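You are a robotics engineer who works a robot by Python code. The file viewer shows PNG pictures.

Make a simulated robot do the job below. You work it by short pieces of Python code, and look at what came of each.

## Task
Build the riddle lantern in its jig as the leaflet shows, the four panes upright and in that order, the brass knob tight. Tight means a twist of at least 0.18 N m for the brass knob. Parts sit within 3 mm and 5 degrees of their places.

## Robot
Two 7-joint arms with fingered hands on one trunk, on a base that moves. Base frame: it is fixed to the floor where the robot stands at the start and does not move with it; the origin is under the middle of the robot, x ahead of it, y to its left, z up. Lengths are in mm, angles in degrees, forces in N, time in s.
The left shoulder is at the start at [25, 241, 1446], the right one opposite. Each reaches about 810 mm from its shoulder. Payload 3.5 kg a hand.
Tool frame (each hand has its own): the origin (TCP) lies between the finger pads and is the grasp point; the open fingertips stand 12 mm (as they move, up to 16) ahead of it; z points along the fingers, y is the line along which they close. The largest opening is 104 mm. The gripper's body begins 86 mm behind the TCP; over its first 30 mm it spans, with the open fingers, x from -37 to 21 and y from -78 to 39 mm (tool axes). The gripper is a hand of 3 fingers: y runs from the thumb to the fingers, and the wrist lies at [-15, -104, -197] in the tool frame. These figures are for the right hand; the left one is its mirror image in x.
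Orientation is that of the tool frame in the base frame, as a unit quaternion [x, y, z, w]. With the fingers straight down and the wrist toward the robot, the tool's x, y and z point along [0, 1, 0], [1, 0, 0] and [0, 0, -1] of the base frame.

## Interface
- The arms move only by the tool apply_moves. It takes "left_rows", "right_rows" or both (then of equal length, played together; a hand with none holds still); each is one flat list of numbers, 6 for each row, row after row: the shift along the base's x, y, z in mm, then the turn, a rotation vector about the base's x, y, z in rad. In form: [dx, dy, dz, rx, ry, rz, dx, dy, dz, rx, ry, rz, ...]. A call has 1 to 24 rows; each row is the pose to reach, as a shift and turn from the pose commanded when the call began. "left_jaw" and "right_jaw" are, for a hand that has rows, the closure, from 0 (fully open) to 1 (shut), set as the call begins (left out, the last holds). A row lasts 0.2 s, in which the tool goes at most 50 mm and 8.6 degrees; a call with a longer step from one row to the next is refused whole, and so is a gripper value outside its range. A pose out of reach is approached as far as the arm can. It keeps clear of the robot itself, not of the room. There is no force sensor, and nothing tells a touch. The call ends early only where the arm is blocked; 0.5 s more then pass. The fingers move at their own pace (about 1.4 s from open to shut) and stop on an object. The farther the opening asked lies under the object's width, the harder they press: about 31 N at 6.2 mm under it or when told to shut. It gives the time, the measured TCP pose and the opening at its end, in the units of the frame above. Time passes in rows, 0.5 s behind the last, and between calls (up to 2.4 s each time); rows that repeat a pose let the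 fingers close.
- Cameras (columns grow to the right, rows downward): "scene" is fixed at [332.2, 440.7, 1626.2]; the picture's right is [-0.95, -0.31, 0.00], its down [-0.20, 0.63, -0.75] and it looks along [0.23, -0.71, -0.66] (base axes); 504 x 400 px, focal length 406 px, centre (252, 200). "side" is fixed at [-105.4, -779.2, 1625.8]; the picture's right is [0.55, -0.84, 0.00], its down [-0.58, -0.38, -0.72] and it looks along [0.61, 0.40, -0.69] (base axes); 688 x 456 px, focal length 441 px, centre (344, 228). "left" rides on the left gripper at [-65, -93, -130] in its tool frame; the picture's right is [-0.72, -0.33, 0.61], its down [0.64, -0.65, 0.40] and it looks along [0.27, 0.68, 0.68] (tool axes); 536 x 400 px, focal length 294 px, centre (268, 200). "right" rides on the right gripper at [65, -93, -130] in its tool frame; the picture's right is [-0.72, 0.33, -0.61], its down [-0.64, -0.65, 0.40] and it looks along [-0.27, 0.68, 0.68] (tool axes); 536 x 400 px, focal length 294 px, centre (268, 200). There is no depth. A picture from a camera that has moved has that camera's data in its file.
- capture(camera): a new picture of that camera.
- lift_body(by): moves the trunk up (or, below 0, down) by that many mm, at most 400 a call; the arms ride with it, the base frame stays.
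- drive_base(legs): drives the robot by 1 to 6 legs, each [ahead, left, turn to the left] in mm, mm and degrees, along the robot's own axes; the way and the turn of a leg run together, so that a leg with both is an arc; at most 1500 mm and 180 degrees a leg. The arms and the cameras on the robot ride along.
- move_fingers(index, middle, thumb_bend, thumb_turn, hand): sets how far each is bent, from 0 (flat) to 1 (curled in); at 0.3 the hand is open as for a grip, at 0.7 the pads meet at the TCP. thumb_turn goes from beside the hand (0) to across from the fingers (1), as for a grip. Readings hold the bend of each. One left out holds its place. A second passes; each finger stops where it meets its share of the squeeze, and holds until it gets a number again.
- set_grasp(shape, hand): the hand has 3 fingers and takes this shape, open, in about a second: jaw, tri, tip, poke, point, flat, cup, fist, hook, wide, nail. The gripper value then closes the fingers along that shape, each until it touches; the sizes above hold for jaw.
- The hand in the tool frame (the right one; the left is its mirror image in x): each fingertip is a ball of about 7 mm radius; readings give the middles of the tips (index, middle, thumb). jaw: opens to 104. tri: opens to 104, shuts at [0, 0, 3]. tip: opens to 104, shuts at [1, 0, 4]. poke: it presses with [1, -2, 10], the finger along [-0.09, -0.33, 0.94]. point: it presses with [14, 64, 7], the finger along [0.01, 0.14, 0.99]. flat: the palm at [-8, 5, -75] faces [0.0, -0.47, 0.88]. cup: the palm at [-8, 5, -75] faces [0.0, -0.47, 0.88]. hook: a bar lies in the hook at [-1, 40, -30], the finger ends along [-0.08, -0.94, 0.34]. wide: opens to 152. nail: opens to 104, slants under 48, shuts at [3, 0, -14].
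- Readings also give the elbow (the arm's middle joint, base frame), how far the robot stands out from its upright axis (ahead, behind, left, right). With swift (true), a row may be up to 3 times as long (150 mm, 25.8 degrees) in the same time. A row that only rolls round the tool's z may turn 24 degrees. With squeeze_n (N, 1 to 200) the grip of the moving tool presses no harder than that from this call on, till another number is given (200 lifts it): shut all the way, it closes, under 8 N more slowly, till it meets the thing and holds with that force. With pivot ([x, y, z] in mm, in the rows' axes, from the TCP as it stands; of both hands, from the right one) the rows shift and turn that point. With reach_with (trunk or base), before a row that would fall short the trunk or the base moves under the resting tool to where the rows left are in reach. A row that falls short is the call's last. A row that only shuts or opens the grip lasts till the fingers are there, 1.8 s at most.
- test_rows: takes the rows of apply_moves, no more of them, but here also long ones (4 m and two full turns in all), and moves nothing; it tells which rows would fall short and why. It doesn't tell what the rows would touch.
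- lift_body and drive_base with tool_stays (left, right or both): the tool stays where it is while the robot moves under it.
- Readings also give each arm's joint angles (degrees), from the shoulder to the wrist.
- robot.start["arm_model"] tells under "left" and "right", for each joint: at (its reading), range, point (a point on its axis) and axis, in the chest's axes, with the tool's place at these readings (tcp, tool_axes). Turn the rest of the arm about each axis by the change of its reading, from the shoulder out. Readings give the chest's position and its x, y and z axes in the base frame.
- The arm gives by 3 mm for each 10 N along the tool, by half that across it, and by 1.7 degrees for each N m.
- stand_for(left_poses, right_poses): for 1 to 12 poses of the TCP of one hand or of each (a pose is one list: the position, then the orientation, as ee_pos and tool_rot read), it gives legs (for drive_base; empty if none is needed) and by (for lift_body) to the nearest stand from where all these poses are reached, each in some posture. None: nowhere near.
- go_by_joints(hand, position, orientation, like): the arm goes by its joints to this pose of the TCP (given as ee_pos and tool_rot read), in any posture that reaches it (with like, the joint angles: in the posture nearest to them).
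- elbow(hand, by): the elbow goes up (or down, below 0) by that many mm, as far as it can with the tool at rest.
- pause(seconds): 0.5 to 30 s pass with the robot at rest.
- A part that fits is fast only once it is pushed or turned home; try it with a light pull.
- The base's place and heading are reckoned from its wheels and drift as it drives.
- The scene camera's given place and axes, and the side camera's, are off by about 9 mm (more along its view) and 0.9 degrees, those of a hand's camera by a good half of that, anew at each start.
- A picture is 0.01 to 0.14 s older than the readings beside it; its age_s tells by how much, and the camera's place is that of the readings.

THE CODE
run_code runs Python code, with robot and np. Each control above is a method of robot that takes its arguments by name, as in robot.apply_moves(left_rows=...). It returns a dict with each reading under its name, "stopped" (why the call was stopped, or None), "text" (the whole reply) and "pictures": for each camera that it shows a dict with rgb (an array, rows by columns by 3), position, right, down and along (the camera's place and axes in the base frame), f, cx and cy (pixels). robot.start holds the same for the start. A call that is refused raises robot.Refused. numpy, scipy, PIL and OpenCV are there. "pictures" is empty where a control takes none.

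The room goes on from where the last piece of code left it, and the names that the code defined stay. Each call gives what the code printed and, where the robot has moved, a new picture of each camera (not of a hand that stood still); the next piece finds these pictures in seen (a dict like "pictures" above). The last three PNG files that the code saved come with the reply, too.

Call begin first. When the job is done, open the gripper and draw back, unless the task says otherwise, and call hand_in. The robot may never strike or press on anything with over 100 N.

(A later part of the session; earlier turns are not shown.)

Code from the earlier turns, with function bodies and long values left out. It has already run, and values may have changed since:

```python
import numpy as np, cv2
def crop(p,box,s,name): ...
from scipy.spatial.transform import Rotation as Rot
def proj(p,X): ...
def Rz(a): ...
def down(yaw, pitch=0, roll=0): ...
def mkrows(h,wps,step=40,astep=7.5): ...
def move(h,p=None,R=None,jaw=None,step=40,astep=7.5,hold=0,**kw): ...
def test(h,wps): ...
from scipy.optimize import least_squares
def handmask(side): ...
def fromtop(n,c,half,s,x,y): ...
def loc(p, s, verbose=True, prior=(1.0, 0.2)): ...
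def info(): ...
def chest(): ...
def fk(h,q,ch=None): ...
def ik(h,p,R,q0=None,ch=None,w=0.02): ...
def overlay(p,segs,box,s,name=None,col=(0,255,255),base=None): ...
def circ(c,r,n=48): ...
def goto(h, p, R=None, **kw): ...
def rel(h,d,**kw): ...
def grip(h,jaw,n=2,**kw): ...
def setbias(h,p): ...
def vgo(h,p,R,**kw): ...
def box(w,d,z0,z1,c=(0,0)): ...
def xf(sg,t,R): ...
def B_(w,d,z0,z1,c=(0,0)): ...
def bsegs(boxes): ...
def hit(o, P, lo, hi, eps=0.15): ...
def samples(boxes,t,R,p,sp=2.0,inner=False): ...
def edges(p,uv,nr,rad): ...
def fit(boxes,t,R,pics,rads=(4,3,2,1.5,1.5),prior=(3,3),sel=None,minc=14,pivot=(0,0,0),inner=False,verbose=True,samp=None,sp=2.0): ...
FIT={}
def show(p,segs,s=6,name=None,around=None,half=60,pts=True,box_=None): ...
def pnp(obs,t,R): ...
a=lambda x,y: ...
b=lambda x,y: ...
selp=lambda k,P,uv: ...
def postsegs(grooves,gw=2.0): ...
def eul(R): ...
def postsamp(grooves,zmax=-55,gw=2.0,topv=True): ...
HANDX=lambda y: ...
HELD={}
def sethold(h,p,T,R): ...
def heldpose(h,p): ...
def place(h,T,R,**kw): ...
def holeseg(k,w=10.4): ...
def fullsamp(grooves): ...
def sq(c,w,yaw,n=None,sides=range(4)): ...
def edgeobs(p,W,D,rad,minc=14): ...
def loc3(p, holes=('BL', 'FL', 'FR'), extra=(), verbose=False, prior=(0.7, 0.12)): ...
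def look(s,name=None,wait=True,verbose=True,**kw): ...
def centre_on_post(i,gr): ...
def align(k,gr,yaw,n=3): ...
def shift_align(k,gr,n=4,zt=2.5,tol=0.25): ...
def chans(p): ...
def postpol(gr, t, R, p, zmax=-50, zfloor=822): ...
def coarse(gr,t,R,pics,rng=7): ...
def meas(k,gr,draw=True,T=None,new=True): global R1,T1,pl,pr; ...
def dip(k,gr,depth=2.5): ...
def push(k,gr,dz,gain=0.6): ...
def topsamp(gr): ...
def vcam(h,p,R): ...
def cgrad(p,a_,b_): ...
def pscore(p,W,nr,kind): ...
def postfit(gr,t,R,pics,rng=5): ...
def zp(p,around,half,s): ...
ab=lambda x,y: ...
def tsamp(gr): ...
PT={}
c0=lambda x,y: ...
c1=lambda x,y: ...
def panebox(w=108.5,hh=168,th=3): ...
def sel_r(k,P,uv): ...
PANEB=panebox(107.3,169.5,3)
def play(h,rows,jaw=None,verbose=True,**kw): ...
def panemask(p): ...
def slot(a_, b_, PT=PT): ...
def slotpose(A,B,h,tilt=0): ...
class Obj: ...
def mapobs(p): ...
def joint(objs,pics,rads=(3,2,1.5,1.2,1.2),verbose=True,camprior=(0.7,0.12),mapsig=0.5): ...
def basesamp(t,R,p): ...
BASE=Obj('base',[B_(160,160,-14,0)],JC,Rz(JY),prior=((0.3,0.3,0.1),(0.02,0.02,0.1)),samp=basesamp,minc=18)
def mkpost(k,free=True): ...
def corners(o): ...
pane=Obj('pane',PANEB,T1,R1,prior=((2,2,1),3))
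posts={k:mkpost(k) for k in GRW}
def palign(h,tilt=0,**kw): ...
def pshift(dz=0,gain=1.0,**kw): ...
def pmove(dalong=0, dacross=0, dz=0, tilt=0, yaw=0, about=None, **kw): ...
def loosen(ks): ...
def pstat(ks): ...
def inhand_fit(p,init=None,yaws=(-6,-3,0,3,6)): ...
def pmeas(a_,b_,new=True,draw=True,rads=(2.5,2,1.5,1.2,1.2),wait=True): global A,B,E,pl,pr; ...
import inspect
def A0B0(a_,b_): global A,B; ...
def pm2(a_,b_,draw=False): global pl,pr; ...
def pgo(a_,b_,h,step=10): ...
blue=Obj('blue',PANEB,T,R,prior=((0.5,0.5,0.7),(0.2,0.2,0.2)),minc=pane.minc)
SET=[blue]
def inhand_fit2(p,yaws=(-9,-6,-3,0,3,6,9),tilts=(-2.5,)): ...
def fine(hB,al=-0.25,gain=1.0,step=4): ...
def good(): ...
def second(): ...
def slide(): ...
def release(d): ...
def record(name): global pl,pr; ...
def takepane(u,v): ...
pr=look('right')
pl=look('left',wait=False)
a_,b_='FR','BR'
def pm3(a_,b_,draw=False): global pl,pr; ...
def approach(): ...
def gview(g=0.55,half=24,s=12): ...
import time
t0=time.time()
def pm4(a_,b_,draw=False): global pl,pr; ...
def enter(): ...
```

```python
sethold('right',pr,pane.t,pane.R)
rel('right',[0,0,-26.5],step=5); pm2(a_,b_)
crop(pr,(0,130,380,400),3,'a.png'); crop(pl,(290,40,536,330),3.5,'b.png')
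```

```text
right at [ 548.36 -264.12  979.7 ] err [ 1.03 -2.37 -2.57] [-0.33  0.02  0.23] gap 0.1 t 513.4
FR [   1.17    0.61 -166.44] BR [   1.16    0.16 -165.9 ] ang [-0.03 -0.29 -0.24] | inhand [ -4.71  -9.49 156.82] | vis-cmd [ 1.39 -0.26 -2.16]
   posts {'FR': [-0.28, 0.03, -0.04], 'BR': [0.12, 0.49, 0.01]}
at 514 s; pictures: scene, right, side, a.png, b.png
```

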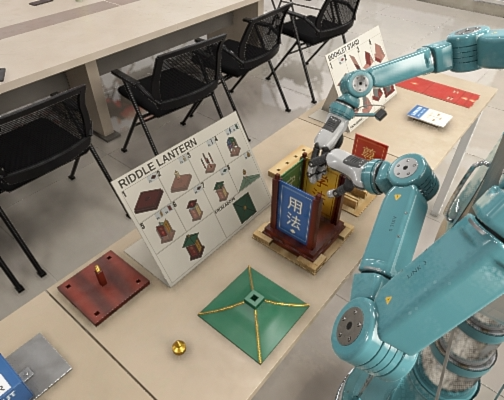

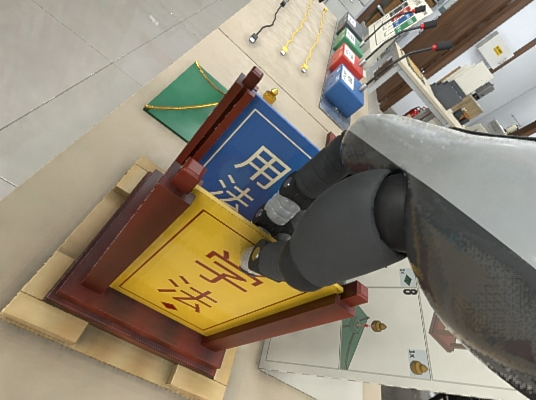

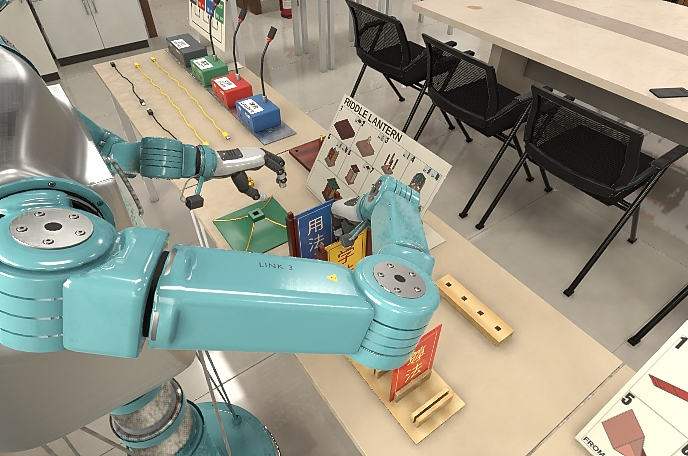

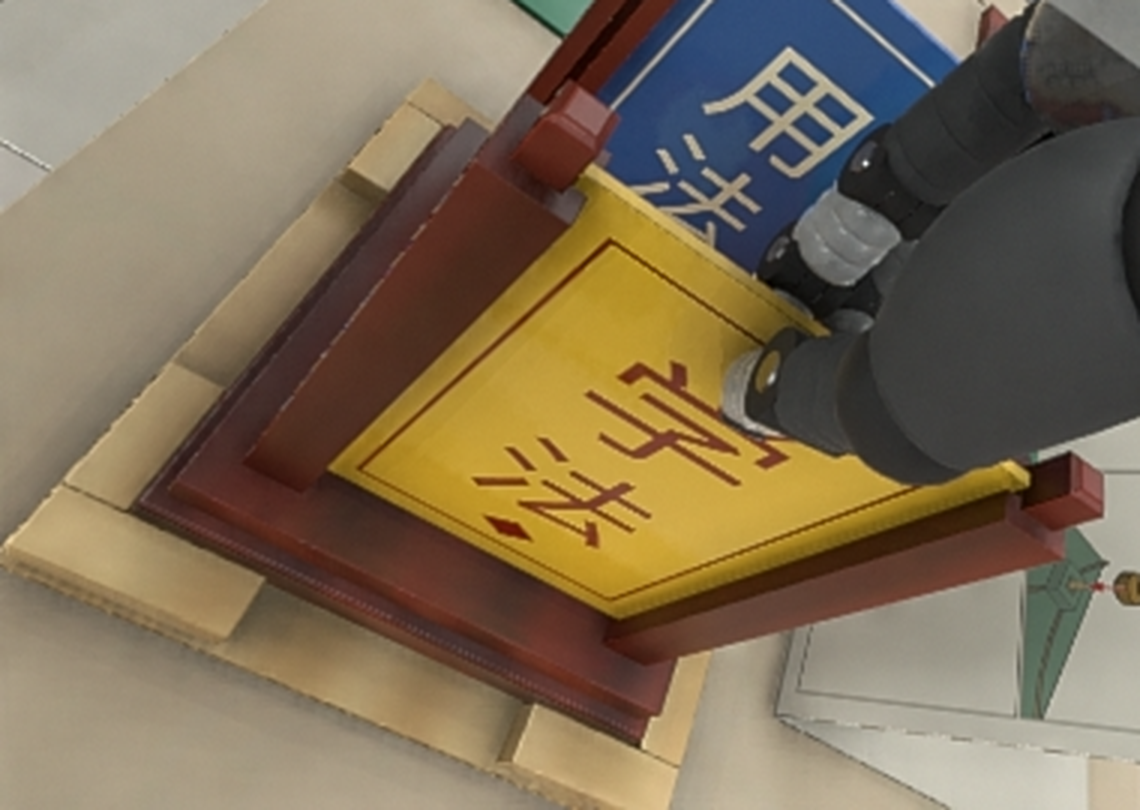

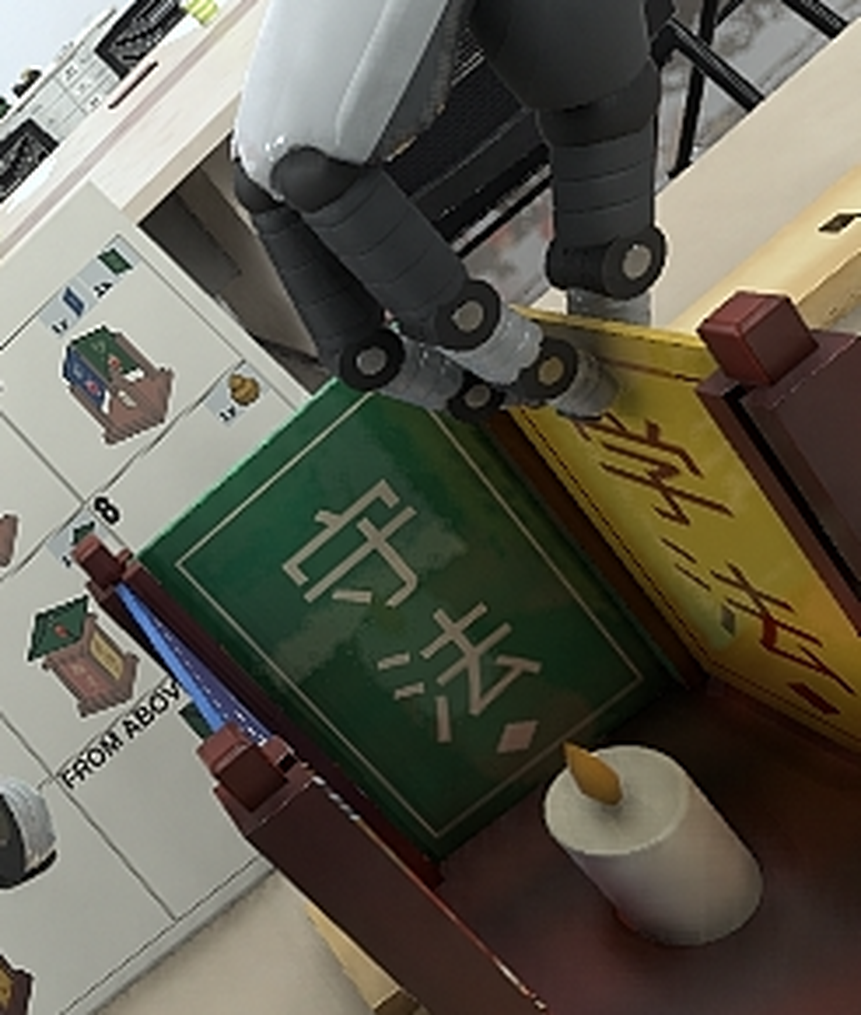

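```python
release([0,0,-3.6]); yellow=record('yellow')
move('right',[535,-420,1090],down(89.2))
vgo('right',[528,-509,1010],down(89.2),jaw=0.7)
pr=look('right'); setbias('right',pr); pr['mask']=handmask('right')
T,R=fit(PANEB,[529.3,-508.5,954.4],Rz(-0.8)*Rot.from_euler('x',-1,degrees=True),[pr],rads=(4,3,2,1.5,1.2),prior=((2,3,0.2),(2,0.1,0.3)),sel=lambda k,P,uv:P[:,2]>-140)
print(T,eul(R), T+R.apply([0,0,-169.5]))
show(pr,xf(bsegs(PANEB),T,R),5,'b.png',box_=(90,215,290,345))
test('right',[([528,-509,1210],down(89.2)),([510,-380,1215],down(45)),([492,-202,1215],down(-0.85)),([492,-202,973],down(-0.85))])
for p_,R_ in [([575,-130,1055],down(-88,28)),([570,-110,1045],down(-88,28))]:
    test('left',[([520,-60,1080],down(-40,28)),(p_,R_)])
```

```text
right at [ 547.24 -262.83  974.6 ] err [-0.09 -1.08 -4.07] [-0.33  0.02  0.23] gap 0.1 t 514.7
right at [ 547.3 -262.7  974.1] err [-0.04 -0.95 -4.57] [-0.33  0.02  0.23] gap 15.4 t 516.1
tips [[6.0, 14.9, 4.1], [-10.7, 15.3, 3.4], [-0.4, -16.1, 3.1]] [0.64, 0.64, 0.64, 1.0]
right at [ 547.3 -262.7  974.1] err [-0.04 -0.95 -4.57] [-0.33  0.02  0.23] gap 28.6 t 517.1
tips [[7.1, 22.7, 3.5], [-11.5, 22.4, 3.9], [-0.6, -22.1, 3.5]] [0.59, 0.59, 0.59, 1.0]
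right at [ 549.05 -262.26 1001.1 ] err [ 1.72 -0.51 -2.57] [-0.33  0.02  0.23] gap 28.6 t 518.3
right at [ 548.75 -262.59 1044.9 ] err [ 1.42 -0.83 -3.77] [-0.33  0.02  0.23] gap 28.6 t 519.3
loc3 right pts 54 edge 7 / 12 dx [ 0.23 -0.19  0.17  0.01 -0.07  0.06] sd [0.47 0.47 0.43] | vis-cmd [ 1.32  0.01 -3.35] [-0.24 -0.11  0.25]
loc3 left pts 126 edge 4 / 18 dx [-0.98  0.72 -1.14  0.09 -0.05 -0.02] sd [0.3  0.19 0.19] | vis-cmd [0.16 0.91 0.13] [-0.07  0.11 -0.25]
base/r:4(0.57) yellow/r:85(0.06) BR/r:44(0.20) BL/r:77(0.67) FR/r:258(0.17) FL/r:441(0.17) blue/r:52(0.13) yellow/l:72(0.09) BR/l:108(0.34) BL/l:170(0.15) FR/l:147(0.08) FL/l:238(0.20) blue/l:42(0.07) green/l:74(0.76)
[ 550.76 -261.94  988.21] [-0.   -0.08 -0.78]
   posts {'BR': [1.08, -0.07, -0.0], 'BL': [0.3, -0.25, -0.0], 'FR': [-0.5, 0.01, -0.01], 'FL': [0.1, 0.06, -0.01]}
{'BR': array([-0.  ,  0.35, -0.07]), 'BL': array([ 0.06,  0.08, -0.41]), 'FR': array([-0.03, -0.1 , -0.84]), 'FL': array([ 0.02, -0.  , -0.93])}
right at [ 534.88 -420.96 1085.6 ] err [-0.12 -0.96 -4.4 ] [-0.26  0.19  0.33] gap 28.6 t 521.4
right at [ 527.44 -511.11 1009.6 ] err [ 0.79 -2.05 -3.69] [-0.33 -0.01  0.5 ] gap 30.6 t 522.4
loc3 right pts 2 edge 4 / 11 dx [-0.33  0.11  0.04  0.04  0.02  0.07] sd [0.59 0.62 0.64] | vis-cmd [-0.11 -0.6  -3.43] [-0.44  0.04  0.51]
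fit n [129] inl 0.99 med 0.04 dx [-1.78 -0.54 -0.01  0.1  -0.02  0.01] sd [0.08 0.14 0.2  0.15 0.06 0.17]
[ 527.52 -509.04  954.39] [-0.9  -0.02 -0.79] [ 527.54 -511.7   784.91]
every row is in reach
right fingertips at the last pose, as now bent (base frame): [[415.0, -365.0, 965.0], [409.0, -381.0, 965.0], [370.0, -354.0, 966.0]]
every row is in reach
left fingertips at the last pose, as now bent (base frame): [[482.0, -341.0, 1062.0], [498.0, -346.0, 1062.0], [501.0, -304.0, 1041.0]]
every row is in reach
left fingertips at the last pose, as now bent (base frame): [[484.0, -320.0, 1052.0], [500.0, -326.0, 1052.0], [503.0, -283.0, 1031.0]]
at 523 s; pictures: scene, right, side, a.png, b.png
```

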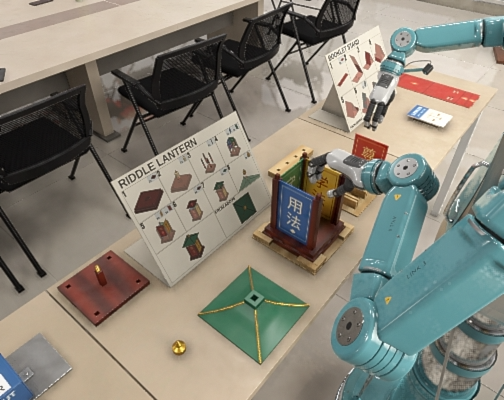

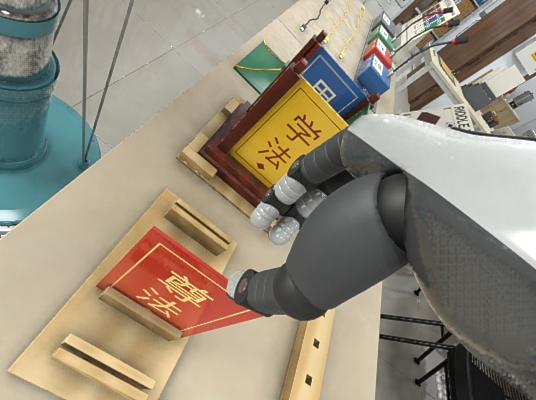

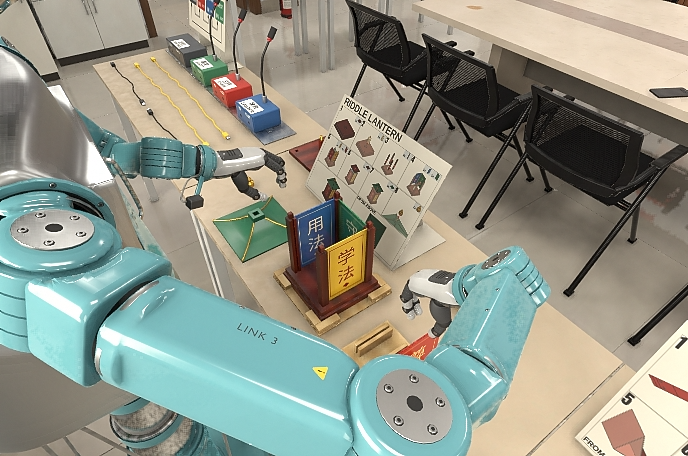

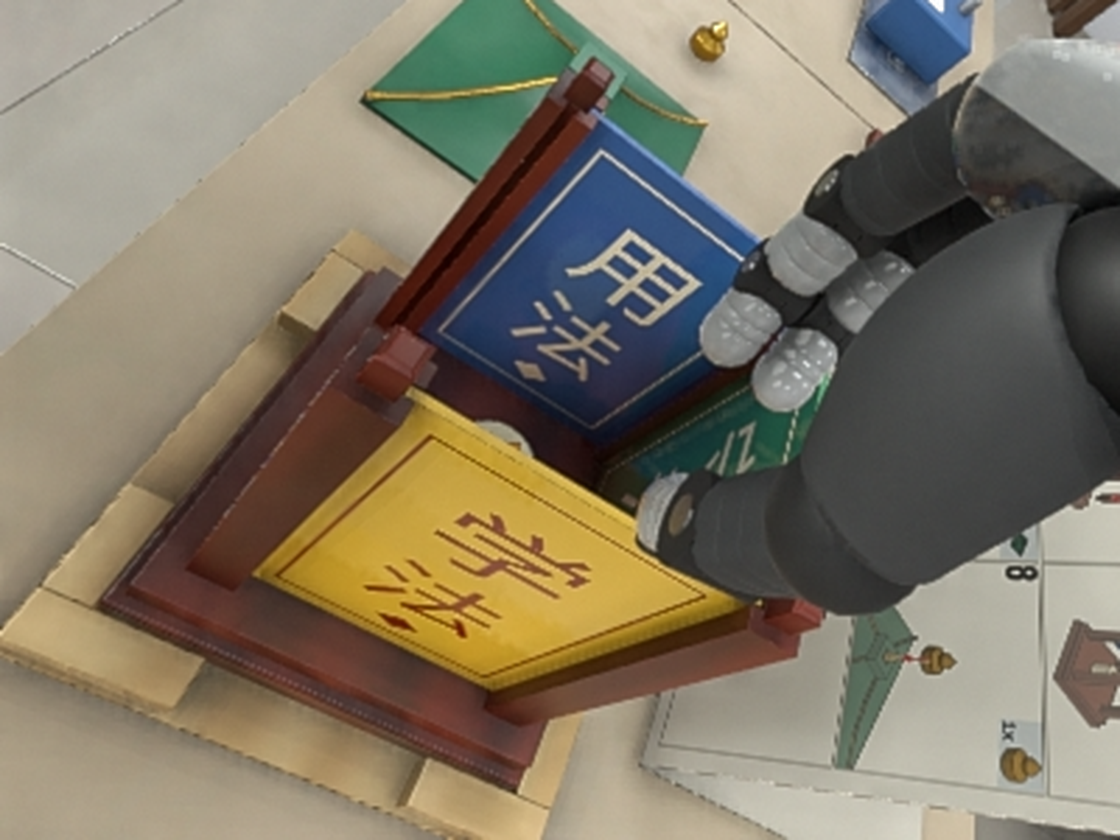

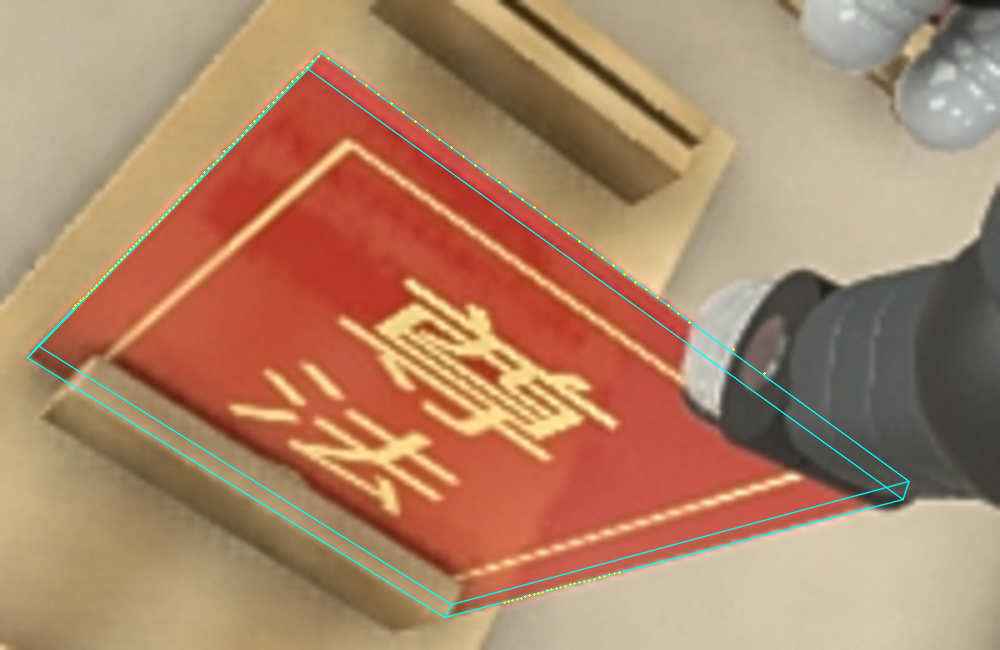

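```python
play('left',mkrows('left',[([520,-60,1085],down(-40,28)),([572,-108,1048],down(-88,28))],step=30,astep=7))
takepane(527.3,-509.5)
play('right',mkrows('right',[([510,-380,1215],down(45)),([492,-202,1213],down(-0.85))],step=30,astep=6))
pr=look('right'); panemask(pr); pl=look('left',wait=False); panemask(pl)
T,R,sc=inhand_fit2(pr); print(T,eul(R),sc); pane.t,pane.R=T,R; sethold('right',pr,T,R); print(HELD['right'][0], pl['position'])
show(pr,xf(bsegs(PANEB),T,R),4,'a.png',box_=(90,150,370,360),pts=False)
```

```text
left at [ 573.31 -106.86 1047.4 ] err [ 1.31  1.14 -0.6 ] [-0.23 -0.23 -0.41] gap 30.1 t 526.0
right at [ 528.46 -509.55  975.6 ] err [ 1.05 -0.65 -2.83] [-0.29 -0.17  0.26] gap 30.6 t 526.9
right at [ 528.4  -508.83  940.9 ] err [ 0.99  0.07 -3.53] [-0.17 -0.15  0.26] gap 30.6 t 528.1
right at [ 528.27 -507.6   941.6 ] err [ 0.85  1.3  -2.83] [-0.29 -0.17  0.26] gap 15.0 t 529.5
tips [[5.8, 14.8, 4.1], [-11.1, 15.2, 4.2], [0.0, -16.5, 3.7]] [0.64, 0.64, 0.64, 1.0]
right at [ 528.23 -507.5   941.3 ] err [ 0.82  1.4  -3.13] [-0.17 -0.15  0.26] gap 0.1 t 531.5
tips [[4.6, 5.1, 4.2], [-12.0, 6.2, 2.3], [0.6, -6.7, 2.4]] [0.71, 0.71, 0.69, 1.0]
right at [ 528.12 -509.79  982.6 ] err [ 0.71 -0.89 -1.83] [-0.29 -0.17  0.26] gap 0.0 t 533.3
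right at [ 528.4  -509.68 1210.5 ] err [ 0.99 -0.78 -3.93] [-0.29 -0.17  0.26] gap 0.0 t 536.0
right at [ 493.06 -201.79 1210.8 ] err [ 1.06  0.21 -2.2 ] [ 0.41 -0.01  0.31] gap 0.0 t 539.7
loc3 right pts 113 edge 6 / 18 dx [ 0.1   0.25 -1.08  0.08 -0.06 -0.01] sd [0.24 0.26 0.24] | vis-cmd [ 1.55  0.16 -2.18] [0.3  0.04 0.35]
loc3 left pts 44 edge 5 / 13 dx [-0.02 -0.55 -0.68  0.04  0.08 -0.06] sd [0.45 0.44 0.47] | vis-cmd [0.77 1.35 0.07] [-0.03 -0.05 -0.32]
[ 495.93 -202.07 1224.67] [ -4.1   -0.18 -93.05] 163
[ -0.14   2.37 -13.86] [ 507.8    39.61 1113.41]
at 540 s; pictures: scene, right, left, side, a.png
```

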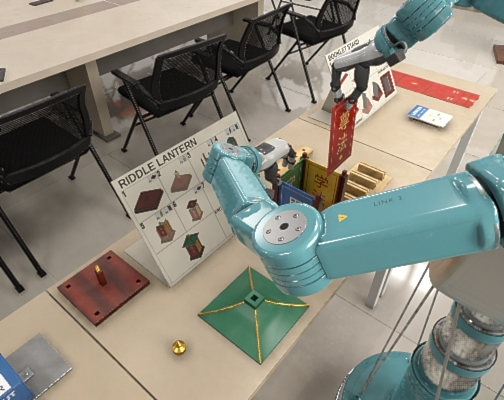

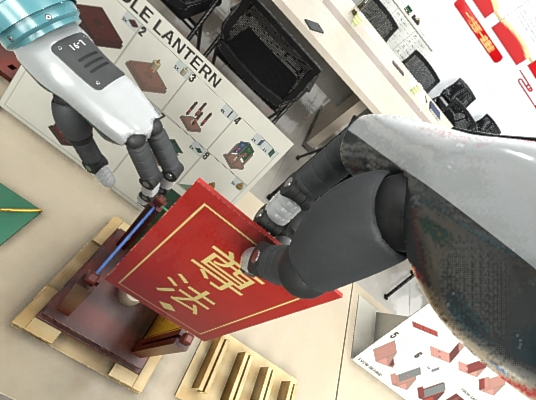

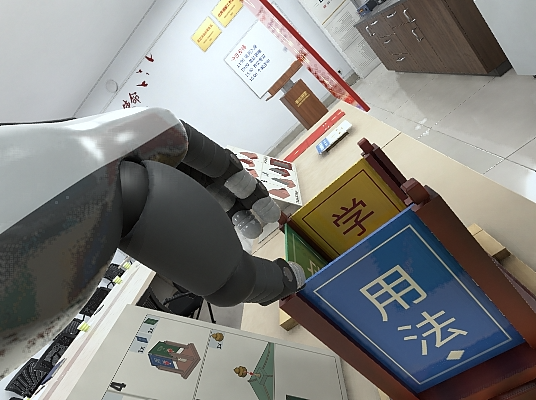

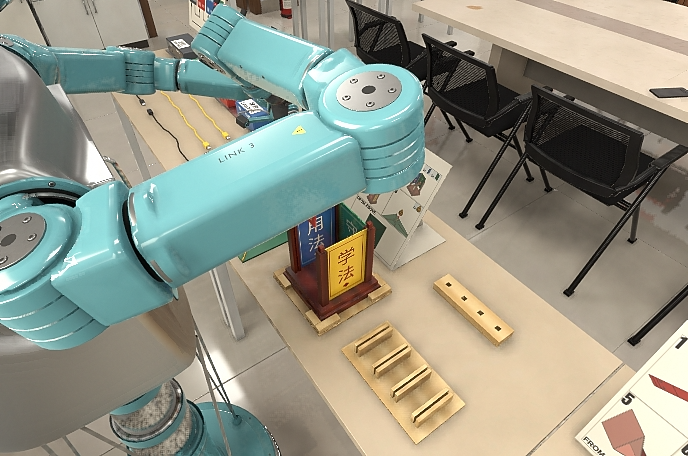

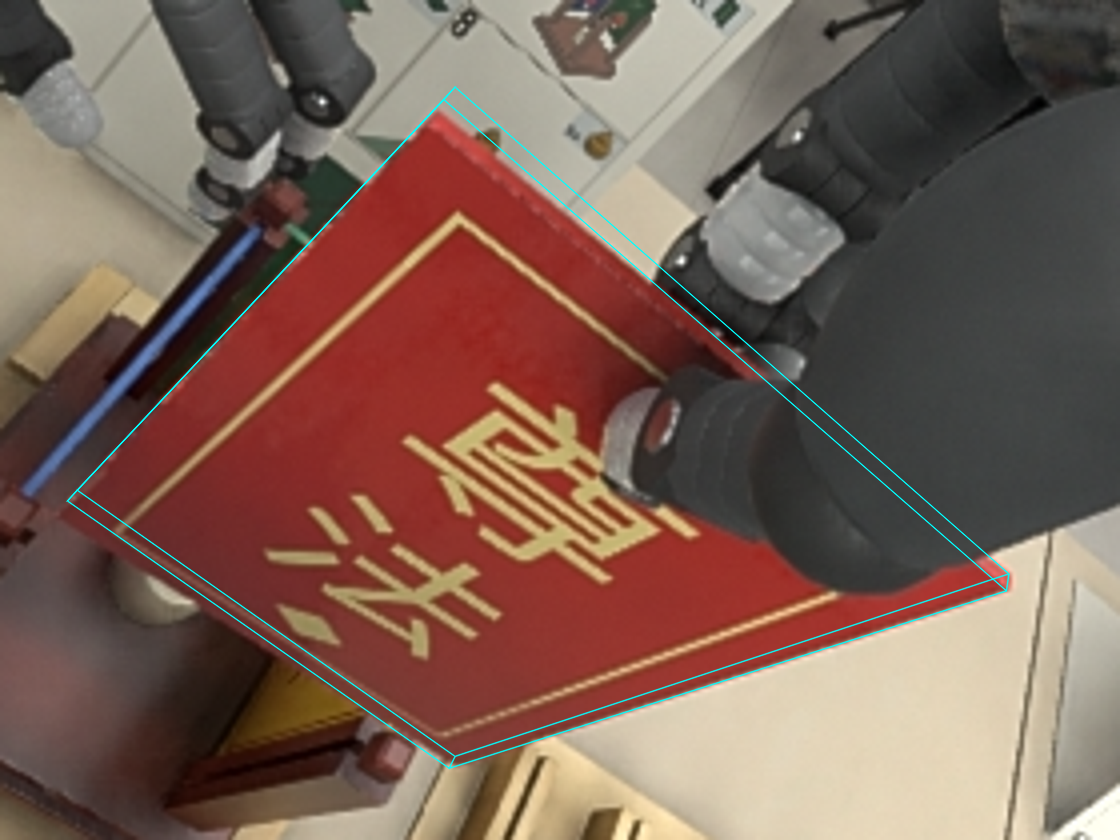

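```python
from scipy.ndimage import map_coordinates
def ridge(p,uv,nr,rad,chan=1,sign=1):
    s=np.arange(-rad-3,rad+3.01,0.25); im=p['rgb'][...,chan].astype(float)*sign
    q=uv[:,None,:]+nr[:,None,:]*s[None,:,None]-0.5
    v=map_coordinates(im,[q[...,1],q[...,0]],order=1,mode='nearest')
    from scipy.ndimage import gaussian_filter1d as gf
    d=-gf(v,4.5,axis=1,order=2,mode='nearest'); k=np.abs(s)<=rad; d[:,~k]=-1e9
    i=d.argmax(1); i=np.clip(i,1,len(s)-2); n=np.arange(len(i)); y0,y1,y2=d[n,i-1],d[n,i],d[n,i+1]
    off=np.where((y0>-1e8)&(y2>-1e8),0.5*(y0-y2)/np.minimum(y0-2*y1+y2,-1e-9),0)
    return s[i]+np.clip(off,-1,1)*0.25,y1
def frame_pts(FR_,y):
    w,t,b=FR_; xs=np.linspace(-w+3,w-3,40); zs=np.linspace(-t-3,-b+3,60)
    P=np.r_[[[x,y,-t] for x in xs],[[x,y,-b] for x in xs],[[-w,y,z] for z in zs],[[w,y,z] for z in zs]]
    D=np.r_[np.tile([1,0,0],(80,1)),np.tile([0,0,1],(120,1))].astype(float); return P,D
def frame_obs(p,T,R,FR_,rad,minr=0.5):
    y=1.5*np.sign(R.inv().apply(p['position']-T)[1]); P,D=frame_pts(FR_,y)
    W=T+R.apply(P);uv=proj(p,W);tg=proj(p,W+R.apply(D)*0.5)-uv;tg/=np.linalg.norm(tg,axis=1,keepdims=True);nr=np.stack([tg[:,1],-tg[:,0]],1)
    ok=(uv[:,0]>3)&(uv[:,0]<533)&(uv[:,1]>3)&(uv[:,1]<397); ok&=p['mask'][np.clip(uv[:,1].astype(int),0,399),np.clip(uv[:,0].astype(int),0,535)]>0
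    s,g=ridge(p,uv,nr,rad); ok&=g>minr
    return ok,P,uv+nr*s[:,None],nr
# calibrate on blue
loosen([]);
for k in posts: posts[k].t,posts[k].R=PT[k]
joint([BASE]+list(posts.values())+SET,[pl])
FR_=np.array([44.,10,160]); x=np.r_[FR_,0,0]
for rad in(8,4,2,1.5):
    ok,P,u,nr=frame_obs(pl,blue.t+[x[3],0,0],blue.R,x[:3],rad)
    f=lambda x:((proj(pl,blue.t+[x[3],0,0]+blue.R.apply(frame_pts(x[:3],1.5)[0]))-u)*nr).sum(1)[ok]
    x=least_squares(f,x,loss='soft_l1',f_scale=0.3).x; print(x,ok.sum(),np.median(np.abs(f(x))))
FR_=x[:3]
```

```text
BR/l:181(0.23) BL/l:211(0.25) FR/l:186(0.13) FL/l:214(0.11) blue/l:100(0.07) green/l:44(0.21) yellow/l:51(0.93)
[ 43.04  10.55 158.98  -0.62   0.  ] 200 0.05458127180676864
[ 43.04  10.55 159.04  -0.62   0.  ] 200 0.04585758661241421
[ 43.04  10.55 159.04  -0.62   0.  ] 200 0.04540046281566147
[ 43.04  10.55 159.04  -0.62   0.  ] 200 0.04539839881767936
at 540 s; pictures: none, as the robot has not moved
```

```python
def frame_fit(p,T0,R0,rads=(9,6,3,2,1.5)):
    x=np.zeros(6); P_=lambda x:(T0+x[:3],Rot.from_rotvec(np.radians(x[3:]))*R0)
    for rad in rads:
        ok,P,u,nr=frame_obs(p,*P_(x),FR_,rad)
        def f(x):
            T,R=P_(x); return np.r_[((proj(p,T+R.apply(P))-u)*nr).sum(1)[ok],x/np.r_[6,6,4,12,12,12]]
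        x=least_squares(f,x,loss='cauchy',f_scale=rad*0.2).x
    r=f(x)[:-6]; return (*P_(x),(np.abs(r)<0.3).sum(),np.median(np.abs(r)))
src=inspect.getsource(joint).replace('def joint(','def jointf(').replace("        def fb(b,x):","""        for i,p in enumerate(pics):
            if p['side']=='right' and any(o is pane for o in objs):
                ok,P,u,nr=frame_obs(p,pane.t,pane.R,FR_,rad)
                if ok.any(): blocks.append((i,pane,P[ok],u[ok],nr[ok])); blocks.append((i,pane,P[ok],u[ok],nr[ok]))
        def fb(b,x):""")
exec(src); joint0=joint; joint=jointf
def pm4(a_,b_,draw=False):
    global pr,pl
    pr=look('right',verbose=False);pl=look('left',wait=False,verbose=False);panemask(pr);panemask(pl)
    T0,R0=heldpose('right',pr)
    pane.t,pane.R,sc,md=max((frame_fit(pr,T0,R0*Rz(yw)) for yw in(0,-3,3)),key=lambda r:r[2])
    pmeas(a_,b_,new=False,draw=draw); print('   sc',sc,round(md,2),{k:np.round(posts[k].t-PT[k][0],2).tolist() for k in(a_,b_)}); return E
pm2=pm4
pane.t,pane.R,sc,md=frame_fit(pr,pane.t,pane.R); print(pane.t,eul(pane.R),sc,md); sethold('right',pr,pane.t,pane.R)
show(pr,pane.world(),4,'a.png',box_=(90,150,370,360),pts=False)
```

```text
[ 494.42 -202.92 1224.04] [ -4.06  -0.03 -90.35] 154 0.029600161371758228
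at 540 s; pictures: a.png
```

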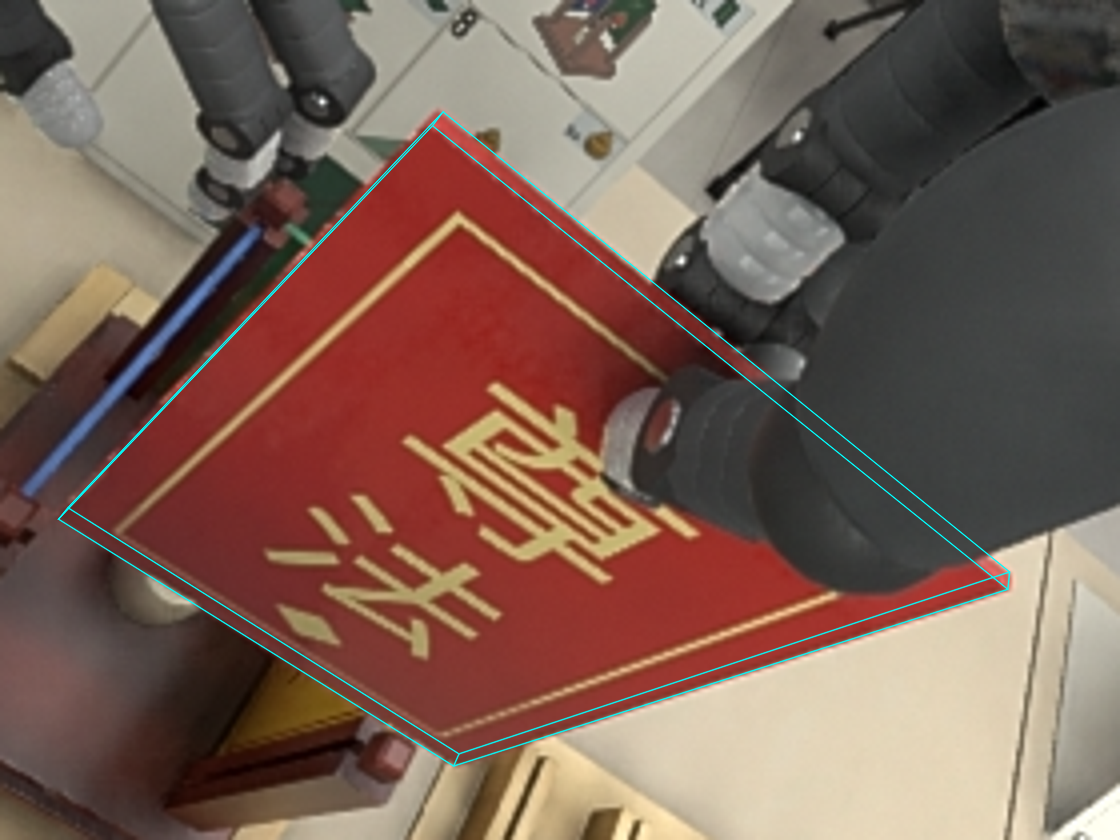

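```python
a_,b_='FL','FR'
PT['FL']=(PT['FL'][0],Rz(-0.5)); PT['FR']=(PT['FR'][0],Rz(-0.8))
loosen([])
A0B0(a_,b_); palign(25,2.3,step=15,astep=1.5)
pm4(a_,b_)
for it in range(5):
    fine(17); pm4(a_,b_)
    if abs(E[:,0].mean()+0.25)<0.6 and np.abs(E[:,1]).max()<0.9: break
pmeas(a_,b_,new=False); gview(half=28,s=10)
```

```text
FL [  0.14 -12.5   33.4 ] FR [-0.23 -4.42 29.52] ang [-0.75  2.07  4.32] | inhand [ -0.35 -16.44 148.53] | vis-cmd [-0.35 -0.05 -2.75]
   sc 115 0.09 {'FL': [-0.22, 0.23, -0.01], 'FR': [-0.51, 0.38, -0.01]}
FL [-0.25  1.33 19.87] FR [-0.35 -0.14 15.63] ang [-1.03  2.26 -0.79] | inhand [  0.01 -16.61 148.84] | vis-cmd [ 0.88 -1.01 -3.6 ]
   sc 113 0.07 {'FL': [-0.24, 0.32, 0.03], 'FR': [0.19, -0.67, -0.01]}
FL [ 0.07 -0.05 21.67] FR [-0.02  0.91 17.43] ang [-1.05  2.27  0.51] | inhand [ -0.09 -16.51 149.11] | vis-cmd [ 0.96 -0.95 -2.92]
   sc 114 0.11 {'FL': [-0.14, 0.3, 0.01], 'FR': [-0.52, -0.07, 0.02]}
FL [ 0.09  0.01 20.21] FR [ 0.01 -0.59 15.97] ang [-1.1   2.26 -0.32] | inhand [ -0.14 -16.19 149.79] | vis-cmd [ 0.33 -1.07 -3.29]
   sc 113 0.07 {'FL': [-0.17, 0.33, 0.02], 'FR': [-0.56, -0.01, 0.01]}
base/r:8(0.93) pane/r:213(0.58) BL/r:174(0.22) FR/r:349(0.10) FL/r:172(0.12) blue/r:71(0.09) green/r:7(0.10) yellow/r:20(0.07) pane/l:156(1.11) BR/l:180(0.23) BL/l:210(0.24) FR/l:114(0.29) FL/l:210(0.12) blue/l:100(0.07) green/l:45(0.33) yellow/l:51(0.98) pane/r:144(0.11) pane/r:144(0.11)
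FL [ 0.13  0.17 19.82] FR [ 0.04 -0.53 15.56] ang [-1.09  2.27 -0.38] | inhand [ -0.15 -16.12 150.1 ] | vis-cmd [ 0.36 -1.09 -3.38]
at 546 s; pictures: scene, right, side, a.png
```

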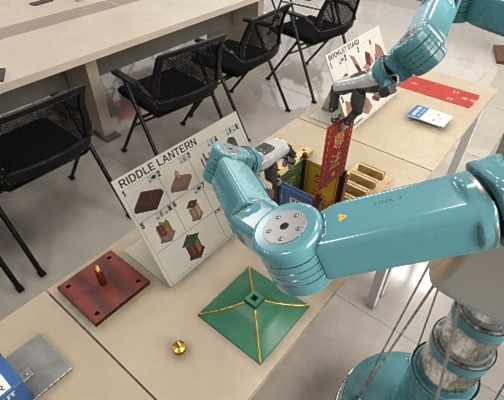

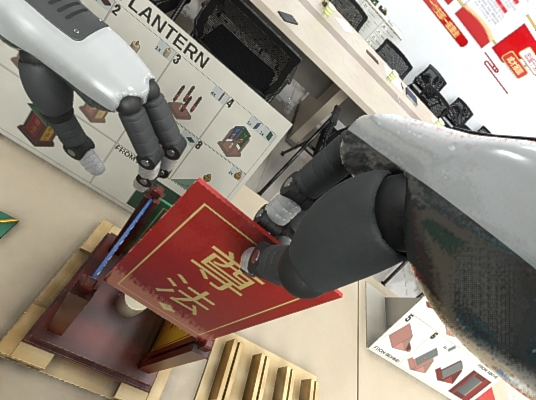

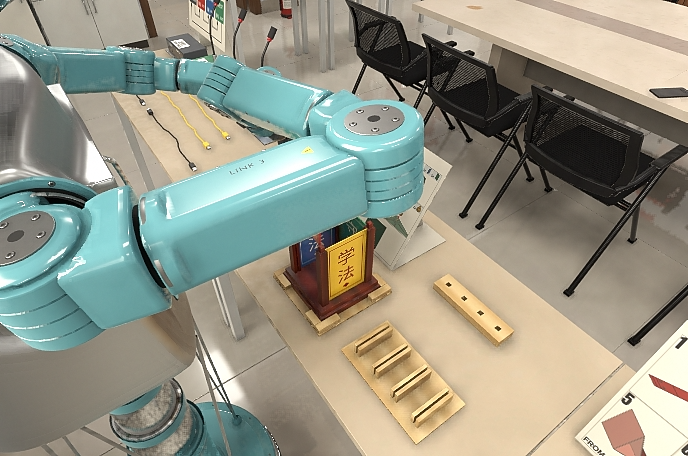

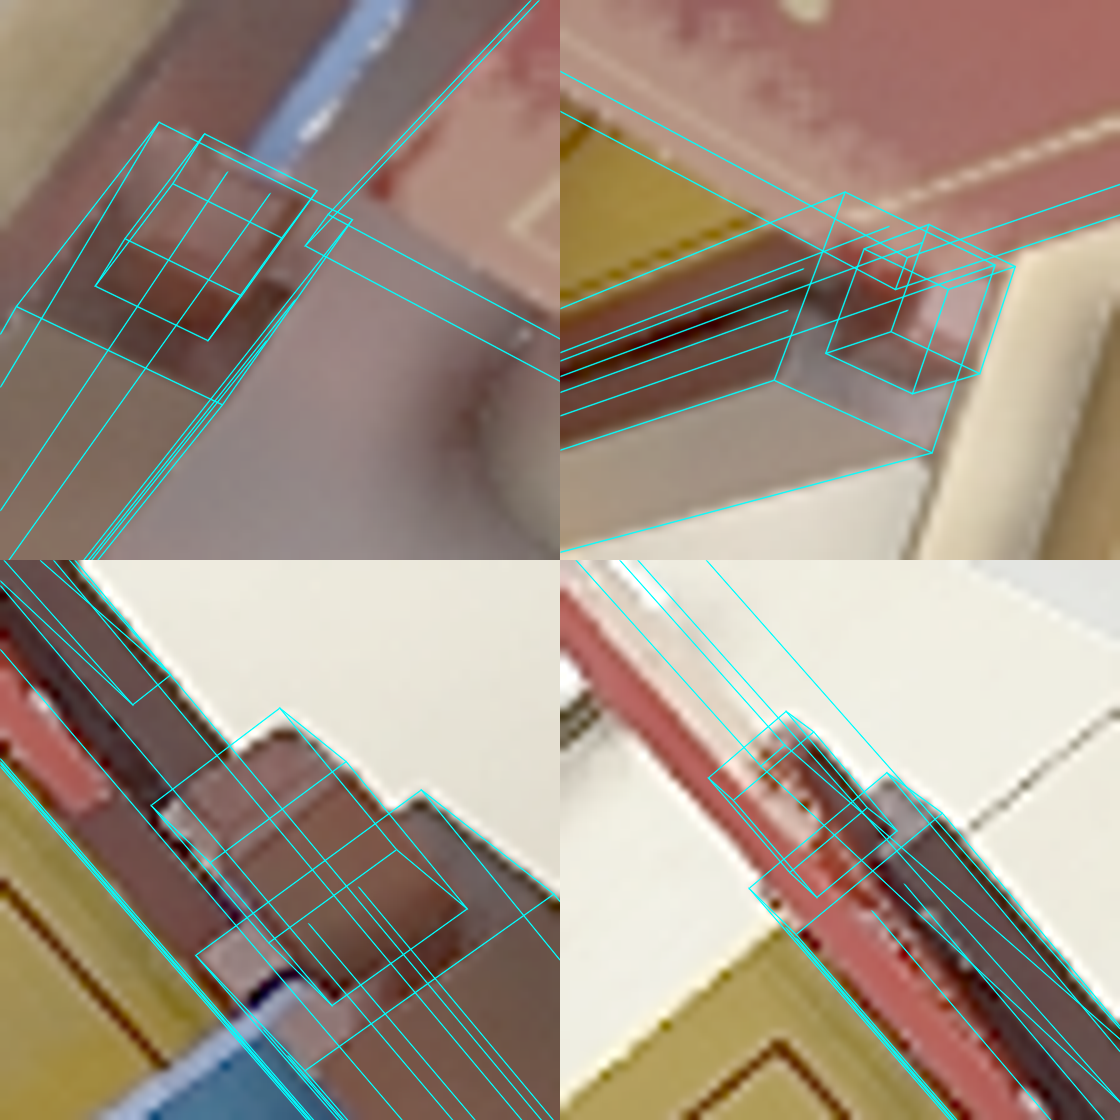

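```python
rel('right',[0,0,12],step=4)
TOP=np.array([-1.07,0.87,-13.2])
def frame_fit(p,T0,R0,rads=(6,4,3,2,1.5),sig=(1.5,1.2,0.6)):
    x=np.zeros(6); P_=lambda x:(T0+x[:3],Rot.from_rotvec(np.radians(x[3:]))*R0)
    for rad in rads:
        ok,P,u,nr=frame_obs(p,*P_(x),FR_,rad,minr=0.25)
        def f(x):
            T,R=P_(x); r=((proj(p,T+R.apply(P))-u)*nr).sum(1)[ok]; c=rad*0.2
            return np.r_[np.sign(r)*c*np.sqrt(np.log1p((r/c)**2))/0.5,x/np.r_[sig,6,6,6]]
        x=least_squares(f,x).x
    T,R=P_(x); r=((proj(p,T+R.apply(P))-u)*nr).sum(1)[ok]; return (T,R,(np.abs(r)<0.3).sum(),np.median(np.abs(r)))
def pfit(p,verbose=False):
    t,Q=p['vt']; Rn=Q*down(90).inv(); res=[]
    for yw in(-4,-1,2,5):
        for tl in(-2,-4.5):
            res.append(frame_fit(p,t+Q.apply(TOP),Rn*Rz(yw)*Rot.from_euler('x',tl,degrees=True)))
    if verbose: print([(int(r[2]),np.round(eul(Rn.inv()*r[1]),1).tolist()) for r in res])
    return max(res,key=lambda r:r[2])
pr=look('right',verbose=False);pl=look('left',wait=False,verbose=False);panemask(pr);panemask(pl)
pane.t,pane.R,sc,md=pfit(pr,True); print(sc,md,pr['vt'][1].inv().apply(pane.t-pr['vt'][0]))
pmeas(a_,b_,new=False); gview(half=28,s=10)
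show(pr,pane.world(),4,'b.png',box_=(70,150,370,370),pts=True)
```

```text
right at [ 498.9  -206.87 1169.7 ] err [ 1.74 -0.18 -3.25] [0.18 0.45 0.2 ] gap 0.0 t 546.8
[(168, [-4.3, -0.4, 0.3]), (168, [-4.3, -0.4, 0.3]), (168, [-4.3, -0.4, 0.3]), (96, [-5.7, 0.0, 1.2]), (168, [-4.3, -0.4, 0.3]), (96, [-5.7, 0.0, 1.2]), (168, [-4.3, -0.4, 0.3]), (96, [-5.7, 0.0, 1.2])]
168 0.041147538277614464 [ -0.97   0.93 -13.29]
base/r:8(1.04) pane/r:240(0.22) BL/r:168(0.22) FR/r:356(0.11) FL/r:148(0.15) blue/r:73(0.13) green/r:11(0.12) yellow/r:24(0.10) pane/l:201(0.12) BR/l:188(0.25) BL/l:211(0.22) FR/l:121(0.13) FL/l:211(0.11) blue/l:100(0.06) green/l:45(0.23) yellow/l:50(0.78) pane/r:132(0.07) pane/r:132(0.07)
FL [ 1.89  8.65 26.37] FR [ 1.58  1.38 22.75] ang [-0.84  1.94 -3.89] | inhand [ -2.17 -12.08 155.71] | vis-cmd [ 1.34 -0.95 -3.09]
at 547 s; pictures: scene, right, side, a.png, b.png
```

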